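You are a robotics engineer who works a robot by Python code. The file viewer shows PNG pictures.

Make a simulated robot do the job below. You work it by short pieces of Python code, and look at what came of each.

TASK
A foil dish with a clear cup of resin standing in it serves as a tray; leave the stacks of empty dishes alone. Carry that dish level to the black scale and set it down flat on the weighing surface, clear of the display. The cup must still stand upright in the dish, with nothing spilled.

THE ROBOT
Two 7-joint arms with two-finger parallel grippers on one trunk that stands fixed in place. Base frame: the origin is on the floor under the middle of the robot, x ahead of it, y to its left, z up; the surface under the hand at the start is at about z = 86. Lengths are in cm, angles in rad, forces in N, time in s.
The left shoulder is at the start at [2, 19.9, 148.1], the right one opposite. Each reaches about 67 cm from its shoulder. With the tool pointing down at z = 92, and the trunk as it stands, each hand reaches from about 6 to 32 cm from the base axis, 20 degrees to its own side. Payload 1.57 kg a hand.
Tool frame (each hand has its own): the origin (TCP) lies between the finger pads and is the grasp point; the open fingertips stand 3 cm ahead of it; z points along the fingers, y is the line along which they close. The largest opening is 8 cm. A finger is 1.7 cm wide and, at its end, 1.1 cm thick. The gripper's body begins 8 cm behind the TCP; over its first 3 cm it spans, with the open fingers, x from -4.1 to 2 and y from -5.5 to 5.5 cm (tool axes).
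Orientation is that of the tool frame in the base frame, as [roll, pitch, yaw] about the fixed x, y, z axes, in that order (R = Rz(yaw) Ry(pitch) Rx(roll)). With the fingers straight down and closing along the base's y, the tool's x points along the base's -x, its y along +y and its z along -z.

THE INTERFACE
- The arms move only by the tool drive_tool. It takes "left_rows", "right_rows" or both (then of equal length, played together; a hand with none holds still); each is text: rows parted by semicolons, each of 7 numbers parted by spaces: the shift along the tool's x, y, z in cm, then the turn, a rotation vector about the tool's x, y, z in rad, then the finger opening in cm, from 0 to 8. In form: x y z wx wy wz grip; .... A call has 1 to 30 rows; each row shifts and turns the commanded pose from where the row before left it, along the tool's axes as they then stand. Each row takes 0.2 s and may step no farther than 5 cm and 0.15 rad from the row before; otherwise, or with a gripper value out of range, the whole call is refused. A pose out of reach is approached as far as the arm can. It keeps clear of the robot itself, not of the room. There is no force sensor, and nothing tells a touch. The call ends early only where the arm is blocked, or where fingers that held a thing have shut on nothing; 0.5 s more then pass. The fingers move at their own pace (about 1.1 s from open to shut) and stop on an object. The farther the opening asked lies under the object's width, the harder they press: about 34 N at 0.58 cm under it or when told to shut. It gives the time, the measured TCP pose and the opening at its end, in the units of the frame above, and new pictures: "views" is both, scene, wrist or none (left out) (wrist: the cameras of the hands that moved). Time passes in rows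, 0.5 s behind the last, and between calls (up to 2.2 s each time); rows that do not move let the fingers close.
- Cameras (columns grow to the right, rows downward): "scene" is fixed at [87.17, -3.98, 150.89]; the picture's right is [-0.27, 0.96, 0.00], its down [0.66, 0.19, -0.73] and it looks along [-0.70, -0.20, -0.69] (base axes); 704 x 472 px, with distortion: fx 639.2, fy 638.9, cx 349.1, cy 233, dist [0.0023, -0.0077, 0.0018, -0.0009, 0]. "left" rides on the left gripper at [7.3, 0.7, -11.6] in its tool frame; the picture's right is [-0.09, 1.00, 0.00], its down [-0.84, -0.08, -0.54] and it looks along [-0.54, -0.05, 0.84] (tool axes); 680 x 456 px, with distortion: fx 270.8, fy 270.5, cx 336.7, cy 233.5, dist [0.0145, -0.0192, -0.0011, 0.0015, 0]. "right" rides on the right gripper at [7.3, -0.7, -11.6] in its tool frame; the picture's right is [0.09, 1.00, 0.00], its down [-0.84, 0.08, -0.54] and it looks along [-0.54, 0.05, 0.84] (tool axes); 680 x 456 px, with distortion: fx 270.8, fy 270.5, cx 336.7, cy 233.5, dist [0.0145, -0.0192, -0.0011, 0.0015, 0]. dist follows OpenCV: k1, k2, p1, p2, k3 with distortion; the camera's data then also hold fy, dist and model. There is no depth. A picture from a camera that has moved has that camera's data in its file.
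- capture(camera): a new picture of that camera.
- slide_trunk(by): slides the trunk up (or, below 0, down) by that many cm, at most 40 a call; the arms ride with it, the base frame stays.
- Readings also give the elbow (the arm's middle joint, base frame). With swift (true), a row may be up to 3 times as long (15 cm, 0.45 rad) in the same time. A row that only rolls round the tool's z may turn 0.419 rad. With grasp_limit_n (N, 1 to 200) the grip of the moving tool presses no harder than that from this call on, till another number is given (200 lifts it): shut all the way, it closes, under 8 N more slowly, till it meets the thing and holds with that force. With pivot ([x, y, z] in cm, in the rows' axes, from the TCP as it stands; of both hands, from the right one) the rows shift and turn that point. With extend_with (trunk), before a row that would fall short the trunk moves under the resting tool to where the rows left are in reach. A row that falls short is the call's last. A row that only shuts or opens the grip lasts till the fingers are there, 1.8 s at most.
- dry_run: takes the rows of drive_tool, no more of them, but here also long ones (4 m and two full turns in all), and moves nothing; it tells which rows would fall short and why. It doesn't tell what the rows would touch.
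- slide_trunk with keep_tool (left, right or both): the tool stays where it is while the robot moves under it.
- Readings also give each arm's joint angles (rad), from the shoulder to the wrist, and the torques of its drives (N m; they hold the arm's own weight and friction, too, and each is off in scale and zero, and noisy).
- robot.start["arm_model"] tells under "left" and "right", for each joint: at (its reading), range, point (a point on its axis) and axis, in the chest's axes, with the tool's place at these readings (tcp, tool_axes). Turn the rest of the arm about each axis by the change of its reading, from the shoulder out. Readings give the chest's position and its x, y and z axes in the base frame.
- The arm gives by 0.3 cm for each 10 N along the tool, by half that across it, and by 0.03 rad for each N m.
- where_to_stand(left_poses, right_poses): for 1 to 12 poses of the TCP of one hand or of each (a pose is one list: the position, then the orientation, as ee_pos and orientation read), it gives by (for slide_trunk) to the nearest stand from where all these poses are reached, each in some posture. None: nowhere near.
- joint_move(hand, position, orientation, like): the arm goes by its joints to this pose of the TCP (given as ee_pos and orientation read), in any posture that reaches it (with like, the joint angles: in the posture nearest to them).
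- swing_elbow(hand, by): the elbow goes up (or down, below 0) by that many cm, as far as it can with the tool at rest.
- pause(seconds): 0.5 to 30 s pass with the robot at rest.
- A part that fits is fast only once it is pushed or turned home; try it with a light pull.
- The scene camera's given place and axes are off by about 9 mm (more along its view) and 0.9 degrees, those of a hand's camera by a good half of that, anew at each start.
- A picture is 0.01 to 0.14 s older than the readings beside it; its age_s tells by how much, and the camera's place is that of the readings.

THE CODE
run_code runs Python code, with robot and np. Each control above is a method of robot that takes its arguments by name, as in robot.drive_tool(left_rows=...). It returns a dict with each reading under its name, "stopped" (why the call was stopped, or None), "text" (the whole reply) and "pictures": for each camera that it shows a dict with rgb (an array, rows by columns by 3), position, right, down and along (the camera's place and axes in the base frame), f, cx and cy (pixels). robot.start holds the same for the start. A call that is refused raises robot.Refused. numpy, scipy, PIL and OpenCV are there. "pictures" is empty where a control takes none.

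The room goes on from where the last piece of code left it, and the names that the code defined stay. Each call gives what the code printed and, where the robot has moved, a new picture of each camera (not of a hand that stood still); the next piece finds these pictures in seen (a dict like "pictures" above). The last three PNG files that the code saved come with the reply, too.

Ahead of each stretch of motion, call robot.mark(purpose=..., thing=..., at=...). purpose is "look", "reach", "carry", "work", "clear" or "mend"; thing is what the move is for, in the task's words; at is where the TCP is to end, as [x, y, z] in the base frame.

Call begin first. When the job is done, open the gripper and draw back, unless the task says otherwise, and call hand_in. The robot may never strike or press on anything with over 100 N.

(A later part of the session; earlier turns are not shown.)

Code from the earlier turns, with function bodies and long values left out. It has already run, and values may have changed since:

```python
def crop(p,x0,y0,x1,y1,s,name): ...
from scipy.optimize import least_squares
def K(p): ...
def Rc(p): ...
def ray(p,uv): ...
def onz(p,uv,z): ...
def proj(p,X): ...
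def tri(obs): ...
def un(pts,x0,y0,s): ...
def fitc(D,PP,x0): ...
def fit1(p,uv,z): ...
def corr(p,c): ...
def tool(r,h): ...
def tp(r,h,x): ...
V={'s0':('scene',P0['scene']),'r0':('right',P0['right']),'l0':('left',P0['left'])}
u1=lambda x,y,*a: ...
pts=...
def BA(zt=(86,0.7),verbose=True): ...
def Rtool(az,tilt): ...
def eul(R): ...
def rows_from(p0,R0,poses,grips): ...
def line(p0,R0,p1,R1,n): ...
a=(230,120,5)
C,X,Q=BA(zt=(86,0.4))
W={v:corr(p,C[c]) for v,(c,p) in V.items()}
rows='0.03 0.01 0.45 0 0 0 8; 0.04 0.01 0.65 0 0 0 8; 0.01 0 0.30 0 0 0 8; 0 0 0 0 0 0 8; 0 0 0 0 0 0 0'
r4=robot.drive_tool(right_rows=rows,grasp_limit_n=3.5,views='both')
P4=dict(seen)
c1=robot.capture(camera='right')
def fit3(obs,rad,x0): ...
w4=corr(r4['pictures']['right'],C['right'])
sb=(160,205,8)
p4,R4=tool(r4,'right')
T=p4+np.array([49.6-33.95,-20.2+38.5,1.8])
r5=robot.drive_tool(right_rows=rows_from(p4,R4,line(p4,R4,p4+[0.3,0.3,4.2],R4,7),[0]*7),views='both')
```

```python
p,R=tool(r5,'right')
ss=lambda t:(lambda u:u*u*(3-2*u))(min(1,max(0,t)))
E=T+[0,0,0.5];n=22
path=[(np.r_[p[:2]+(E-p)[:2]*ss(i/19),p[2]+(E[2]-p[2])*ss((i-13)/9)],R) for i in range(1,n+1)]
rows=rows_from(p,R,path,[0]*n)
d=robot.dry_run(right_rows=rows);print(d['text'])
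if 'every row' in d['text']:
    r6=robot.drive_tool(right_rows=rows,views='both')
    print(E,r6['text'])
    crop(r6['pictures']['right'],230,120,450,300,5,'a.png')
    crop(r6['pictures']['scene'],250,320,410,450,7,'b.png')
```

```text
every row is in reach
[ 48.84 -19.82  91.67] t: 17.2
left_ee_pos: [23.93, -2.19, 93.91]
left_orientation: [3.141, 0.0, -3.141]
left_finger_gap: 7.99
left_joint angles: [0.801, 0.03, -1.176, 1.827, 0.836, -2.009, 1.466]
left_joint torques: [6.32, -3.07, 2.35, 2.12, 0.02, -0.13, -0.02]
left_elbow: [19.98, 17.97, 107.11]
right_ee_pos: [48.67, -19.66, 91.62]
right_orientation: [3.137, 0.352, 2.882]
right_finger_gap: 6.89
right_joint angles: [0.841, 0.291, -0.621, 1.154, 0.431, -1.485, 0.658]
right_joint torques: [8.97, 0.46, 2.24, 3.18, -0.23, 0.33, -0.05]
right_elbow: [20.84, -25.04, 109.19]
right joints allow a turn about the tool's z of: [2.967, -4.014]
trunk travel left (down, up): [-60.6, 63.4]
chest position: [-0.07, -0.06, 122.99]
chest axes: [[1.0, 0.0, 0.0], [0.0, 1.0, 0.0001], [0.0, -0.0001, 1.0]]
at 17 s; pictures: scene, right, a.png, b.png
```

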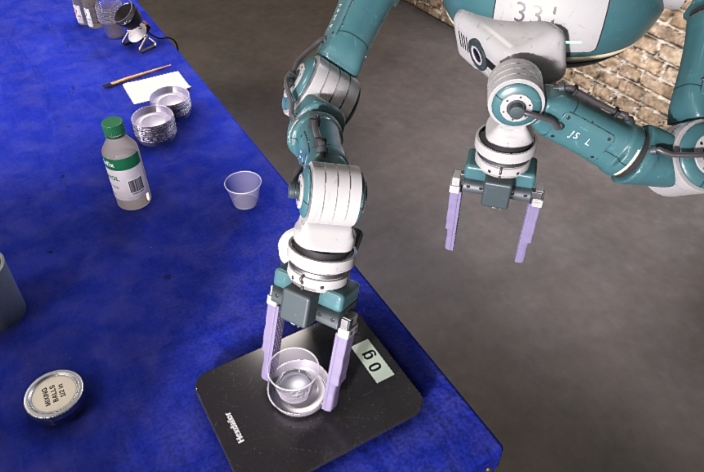

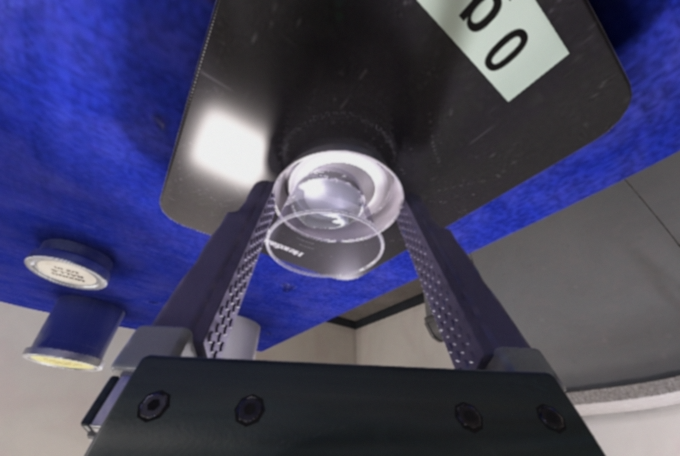

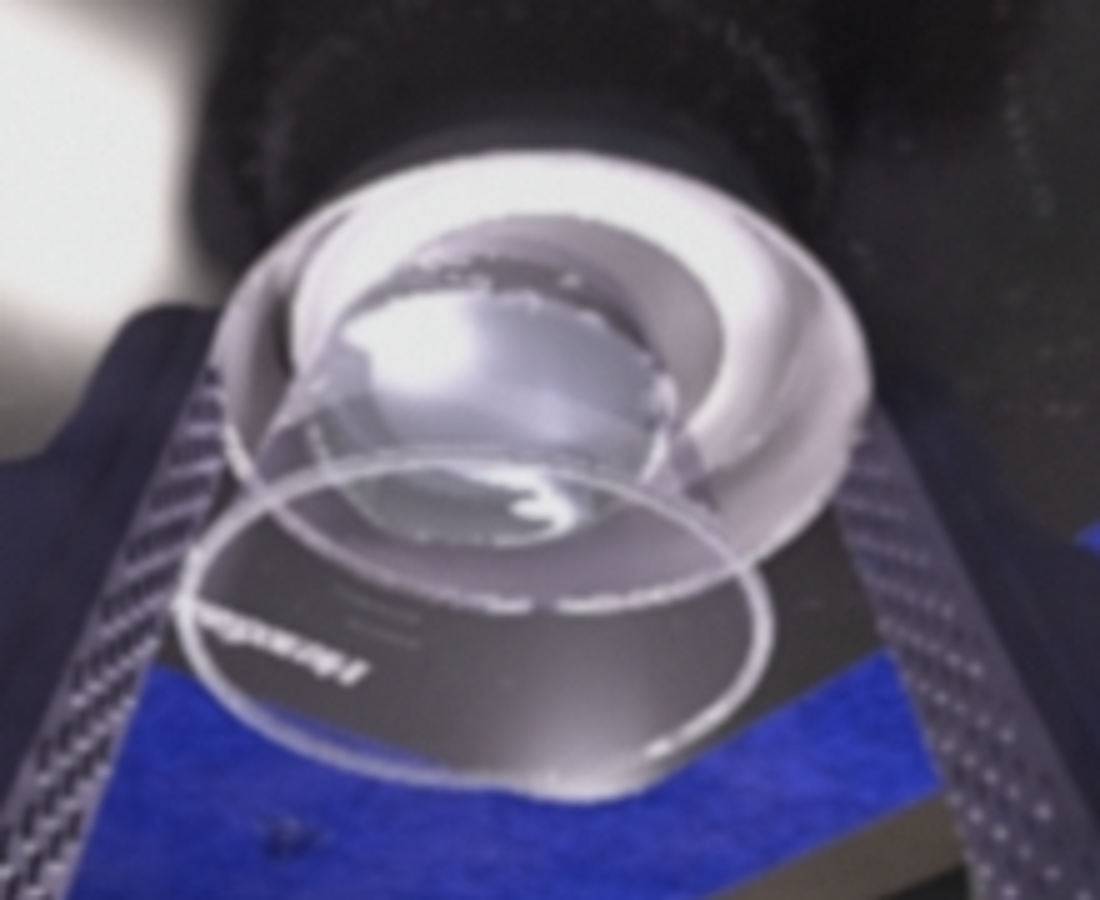

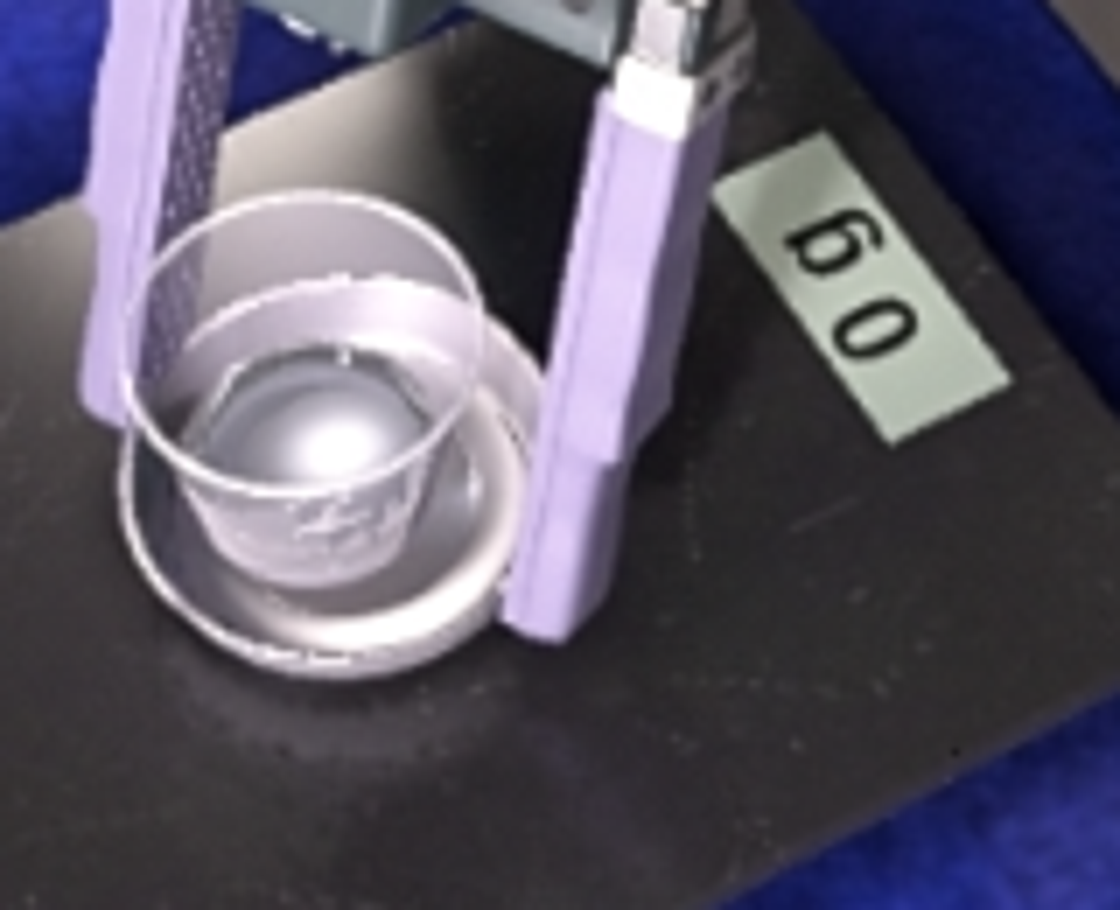

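```python
V['r6']=('right',r6['pictures']['right'])
pts['d2']['r6']=np.array([569.5,53.]);pts['d3']['r6']=np.array([508,101.5]);pts['zero']['r6']=np.array([506,50.]);pts['logo']['r6']=u1(277,642,230,120,5)
for n_ in('d2','d3','zero','logo'): print(n_,proj(corr(V['r6'][1],C['right']),X[n_]),pts[n_]['r6'])
C,X,Q=BA(zt=(86,0.4))
gap=r6['right_ee_pos'][2]-(p4[2]+X['d1'][2]-X['spot'][2]);print('gap',gap)
gap=float(np.clip(gap,0.35,0.55))
p,R=tool(r6,'right')
r7=robot.drive_tool(right_rows=rows_from(p,R,line(p,R,p-[0,0,gap],R,3),[0]*3),views='both')
print(r7['text'])
crop(r7['pictures']['right'],230,120,450,300,5,'a.png')
crop(r7['pictures']['scene'],250,320,410,450,7,'b.png')
```

```text
d2 [[570.63082657  53.60212283]] [569.5  53. ]
d3 [[508.4996054 104.1627373]] [508.  101.5]
zero [[505.98363146  51.11861972]] [506.  50.]
logo [[279.67160674 246.49403481]] [285. 248.]
rms 0.729699301623731
scene [-0.012 -0.    -0.008  0.631  0.645 -0.07 ]
right [ 0.004 -0.016  0.003 -0.37   0.113  0.65 ]
left [ 1.00e-03  5.00e-03 -2.00e-03 -3.61e-01  1.10e-02 -1.14e+00]
d1 [ 39.64 -14.4   87.75] [0.08 0.07 0.09]
d2 [ 43.97 -10.08  87.75] [0.07 0.07 0.09]
d3 [ 45.7  -11.77  87.73] [0.08 0.07 0.1 ]
d4 [ 41.4  -16.13  87.75] [0.09 0.08 0.09]
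zero [ 43.55 -12.53  87.74] [0.07 0.06 0.09]
T [ 38.87 -17.03  88.01] [0.08 0.07 0.09]
logo [ 55.44 -25.25  87.8 ] [0.17 0.12 0.11]
spot [ 35.11 -44.23  85.96] [0.09 0.08 0.1 ]
spot2 [ 35.01 -62.98  85.98] [0.1  0.13 0.1 ]
tack1 [ 11.93 -33.42  83.29] [0.09 0.11 0.19]
tack2 [ 20.4  -24.9   83.28] [0.09 0.09 0.19]
tack3 [ 28.78 -16.35  83.3 ] [0.1  0.09 0.19]
tin [ 56.81 -46.8   88.  ] [0.12 0.11 0.11]
dish [ 33.99 -38.42  87.11   3.55] [0.07 0.07 0.07 0.02]
cup [ 34.04 -38.37  90.06   2.81] [0.07 0.07 0.07 0.02]
cup2 [ 16.99 -39.89  89.83   2.82] [0.08 0.1  0.12 0.03]
floor [ 34.12 -38.41  85.99   2.96] [0.1  0.07 0.13 0.04]
gap 0.4591522745083836
t: 18.1
left_ee_pos: [23.93, -2.2, 93.92]
left_orientation: [3.141, 0.0, -3.141]
left_finger_gap: 7.99
left_joint angles: [0.801, 0.03, -1.176, 1.827, 0.836, -2.009, 1.466]
left_joint torques: [6.28, -3.11, 2.29, 2.16, 0.0, -0.1, -0.01]
left_elbow: [19.98, 17.97, 107.11]
right_ee_pos: [48.66, -19.65, 91.23]
right_orientation: [3.137, 0.352, 2.882]
right_finger_gap: 6.89
right_joint angles: [0.836, 0.288, -0.623, 1.141, 0.428, -1.468, 0.656]
right_joint torques: [8.5, 0.53, 2.17, 3.53, -0.13, 0.14, -0.02]
right_elbow: [20.87, -25.45, 109.14]
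right joints allow a turn about the tool's z of: [2.967, -4.014]
trunk travel left (down, up): [-60.6, 63.4]
chest position: [-0.07, -0.06, 122.99]
chest axes: [[1.0, 0.0, 0.0], [0.0, 1.0, 0.0], [0.0, 0.0, 1.0]]
at 18 s; pictures: scene, right, a.png, b.png
```

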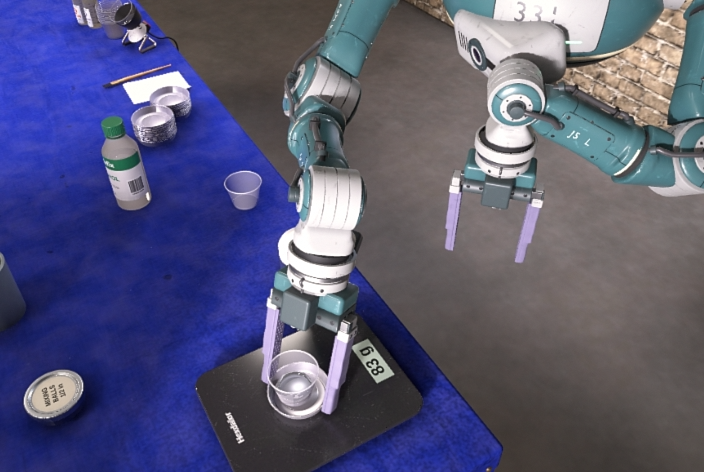

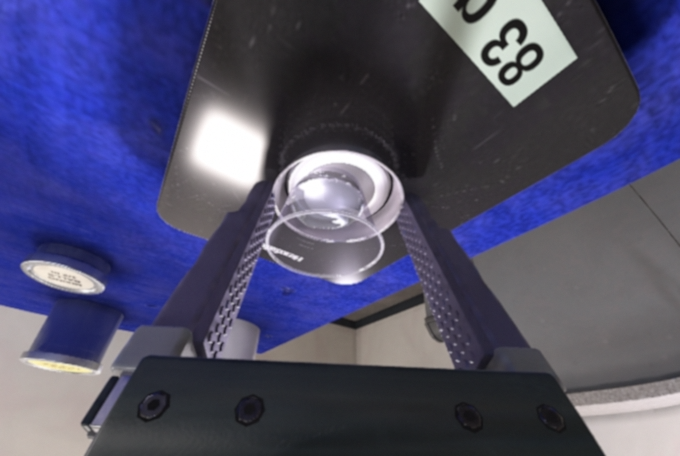

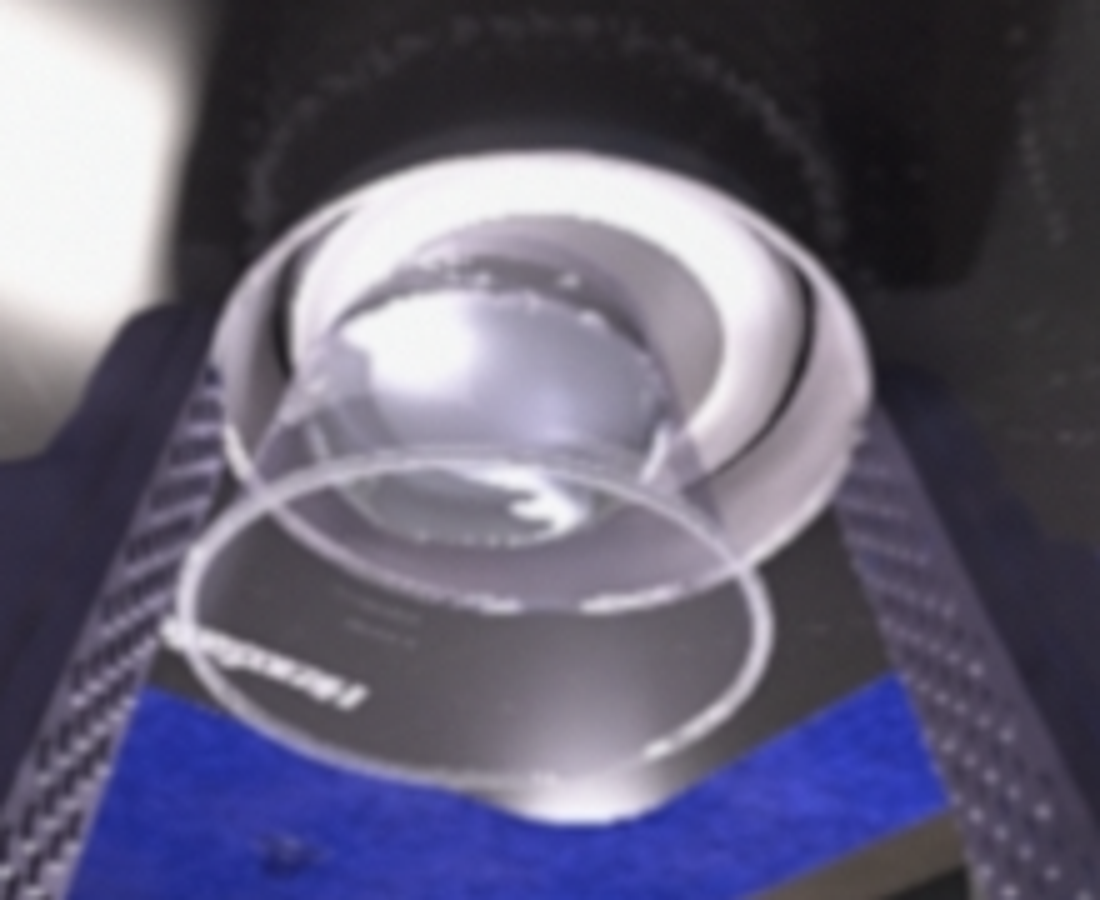

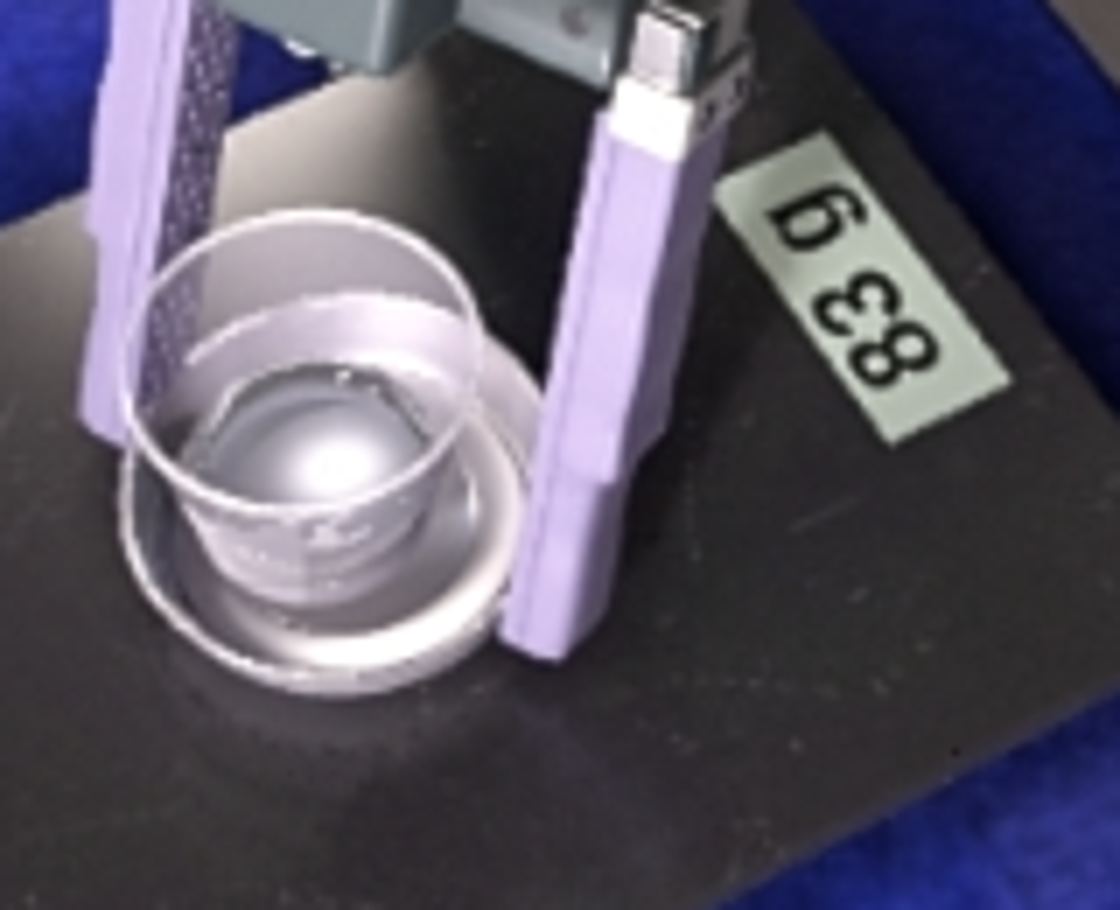

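```python
p,R=tool(r7,'right');B=p-12*R[:,2]
robot.mark(purpose='clear',thing='foil dish with the cup of resin',at=[float(x) for x in B])
r8=robot.drive_tool(right_rows='0 0 0 0 0 0 8',views='wrist')
print(r8['right_finger_gap'],r8['right_ee_pos'],r8['stopped'])
crop(r8['pictures']['right'],230,120,450,300,5,'c.png')
if r8['right_finger_gap']>7.8:
    p,R=tool(r8,'right')
    r9=robot.drive_tool(right_rows=rows_from(p,R,line(p,R,p-12*R[:,2],R,10),[8]*10),views='both')
    print(r9['text'])
    crop(r9['pictures']['right'],262,85,402,205,8,'a.png')
    crop(r9['pictures']['scene'],250,320,410,450,7,'b.png')
```

```text
8.0 [48.66, -19.65, 91.22] None
t: 21.4
left_ee_pos: [23.93, -2.2, 93.92]
left_orientation: [3.141, 0.0, -3.141]
left_finger_gap: 7.99
left_joint angles: [0.801, 0.03, -1.176, 1.827, 0.836, -2.009, 1.466]
left_joint torques: [6.24, -3.19, 2.3, 2.24, 0.02, -0.11, -0.02]
left_elbow: [19.98, 17.97, 107.11]
right_ee_pos: [44.75, -18.76, 102.45]
right_orientation: [3.137, 0.353, 2.883]
right_finger_gap: 8.0
right_joint angles: [0.906, 0.353, -0.539, 1.599, 0.513, -1.948, 0.763]
right_joint torques: [9.2, 0.41, 2.69, 2.79, -0.13, 0.18, -0.04]
right_elbow: [21.52, -27.08, 110.6]
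right joints allow a turn about the tool's z of: [2.269, -4.189]
trunk travel left (down, up): [-60.6, 63.4]
chest position: [-0.07, -0.06, 122.99]
chest axes: [[1.0, 0.0, 0.0], [0.0, 1.0, 0.0], [0.0, 0.0, 1.0]]
at 21 s; pictures: scene, right, c.png, a.png, b.png
```

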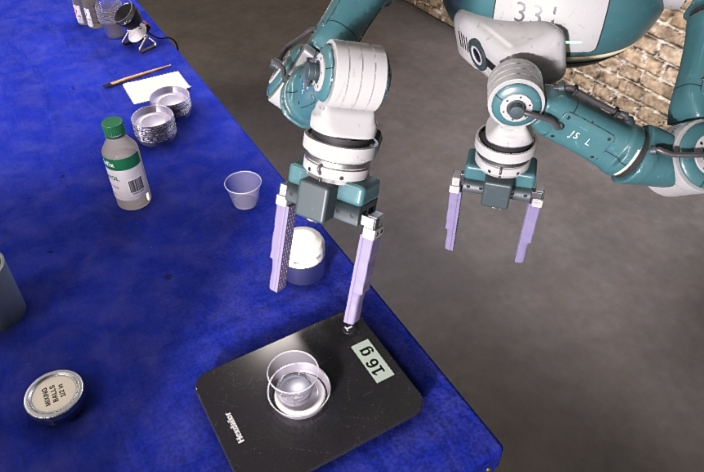

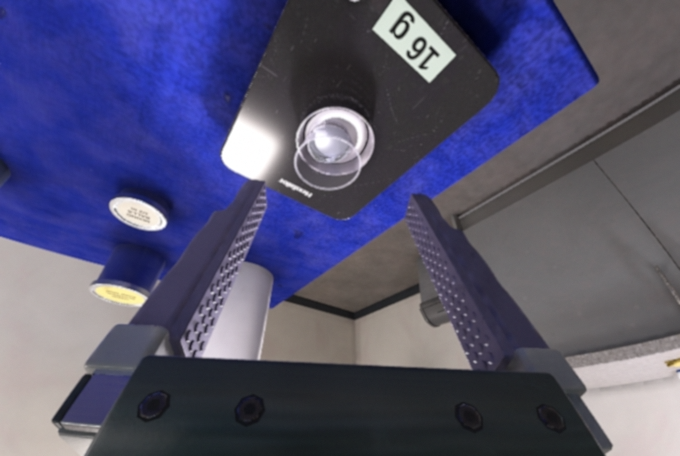

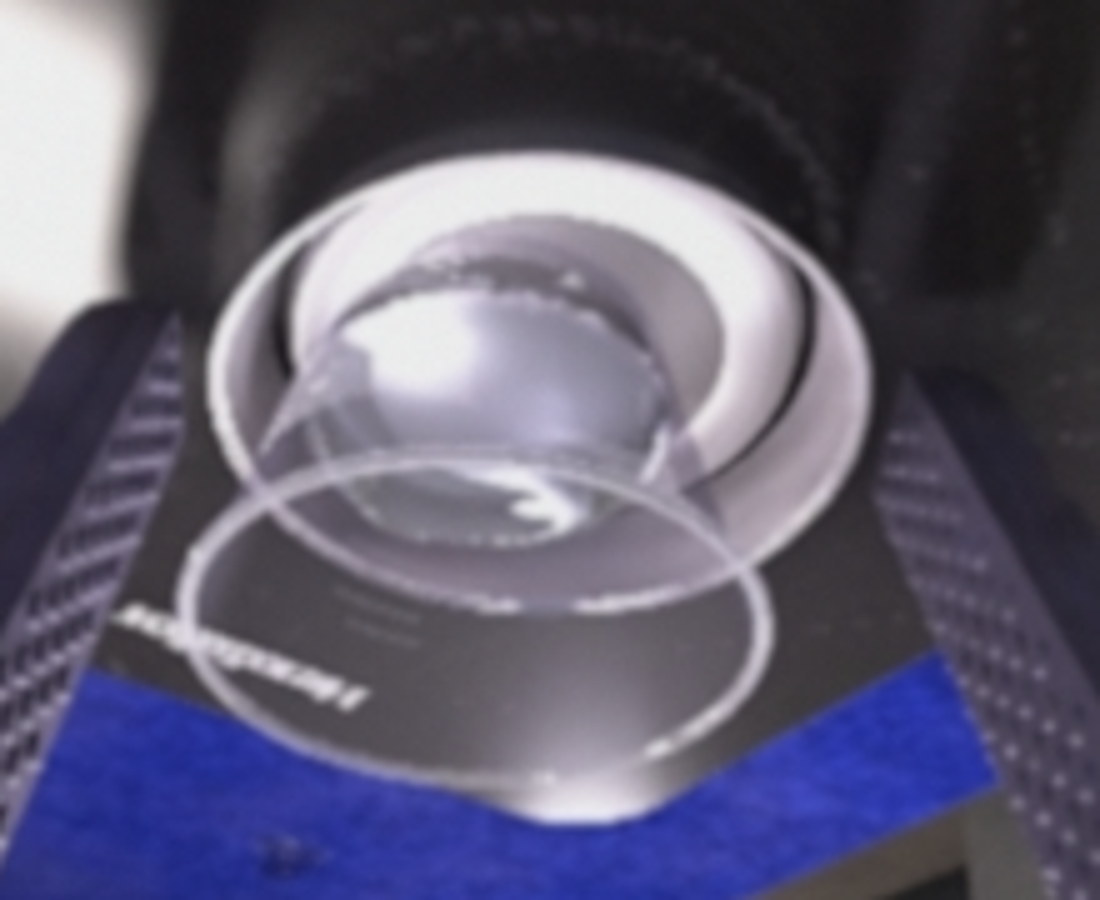

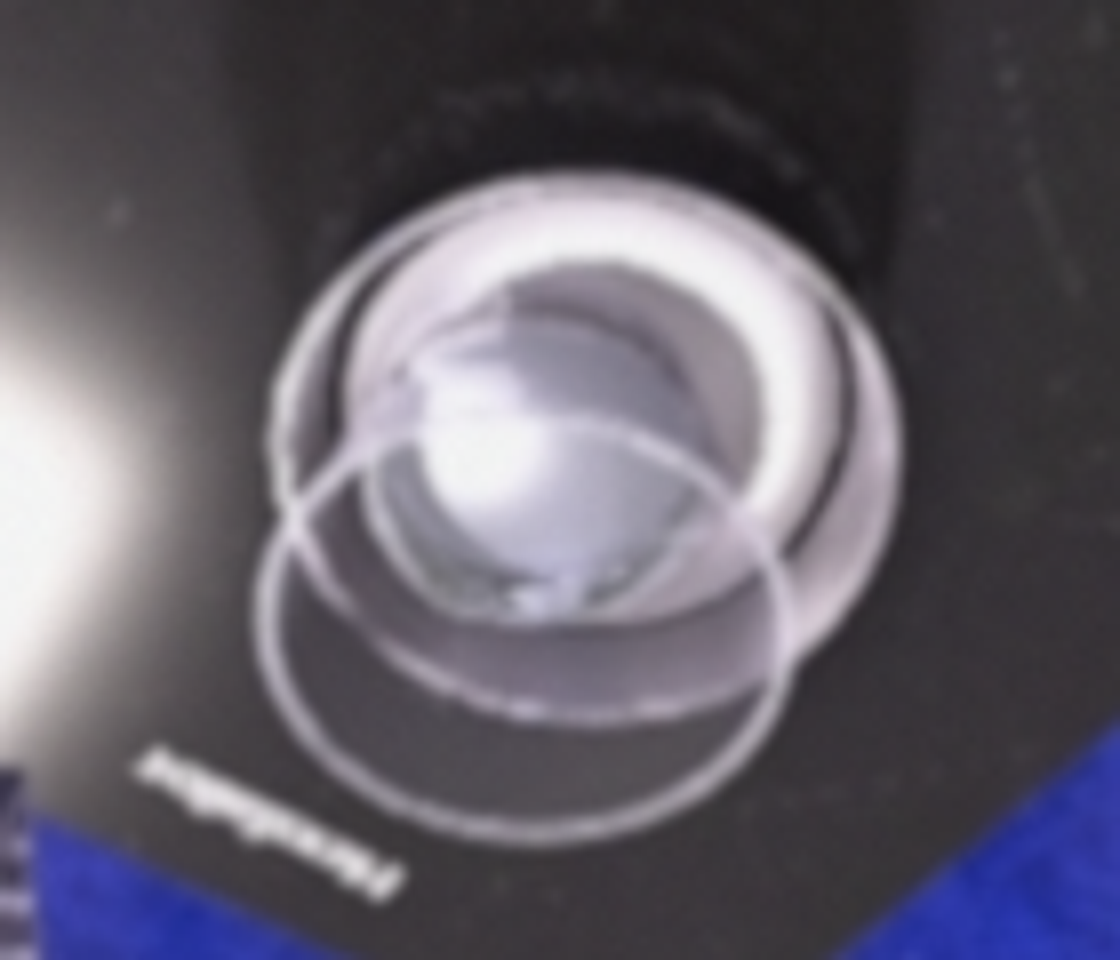

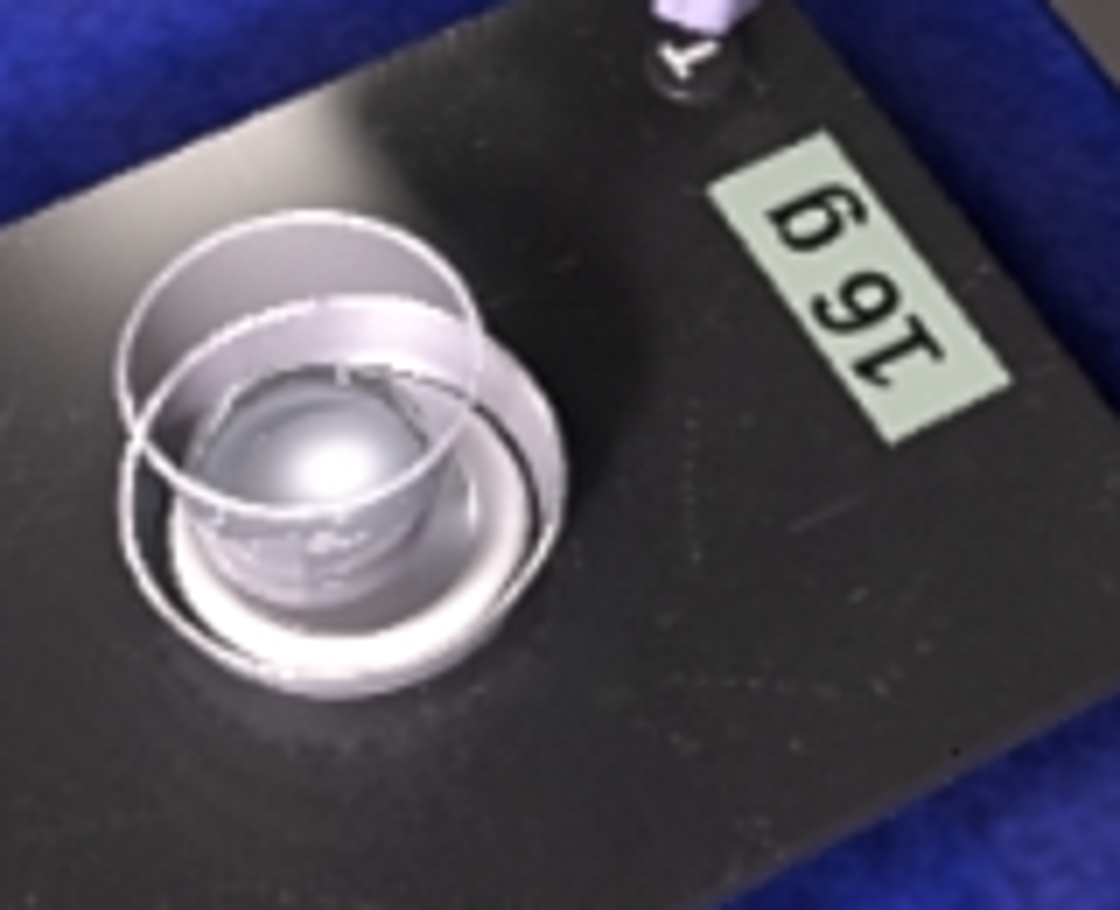

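Request:
hand_in()

```text
Handed in.
```

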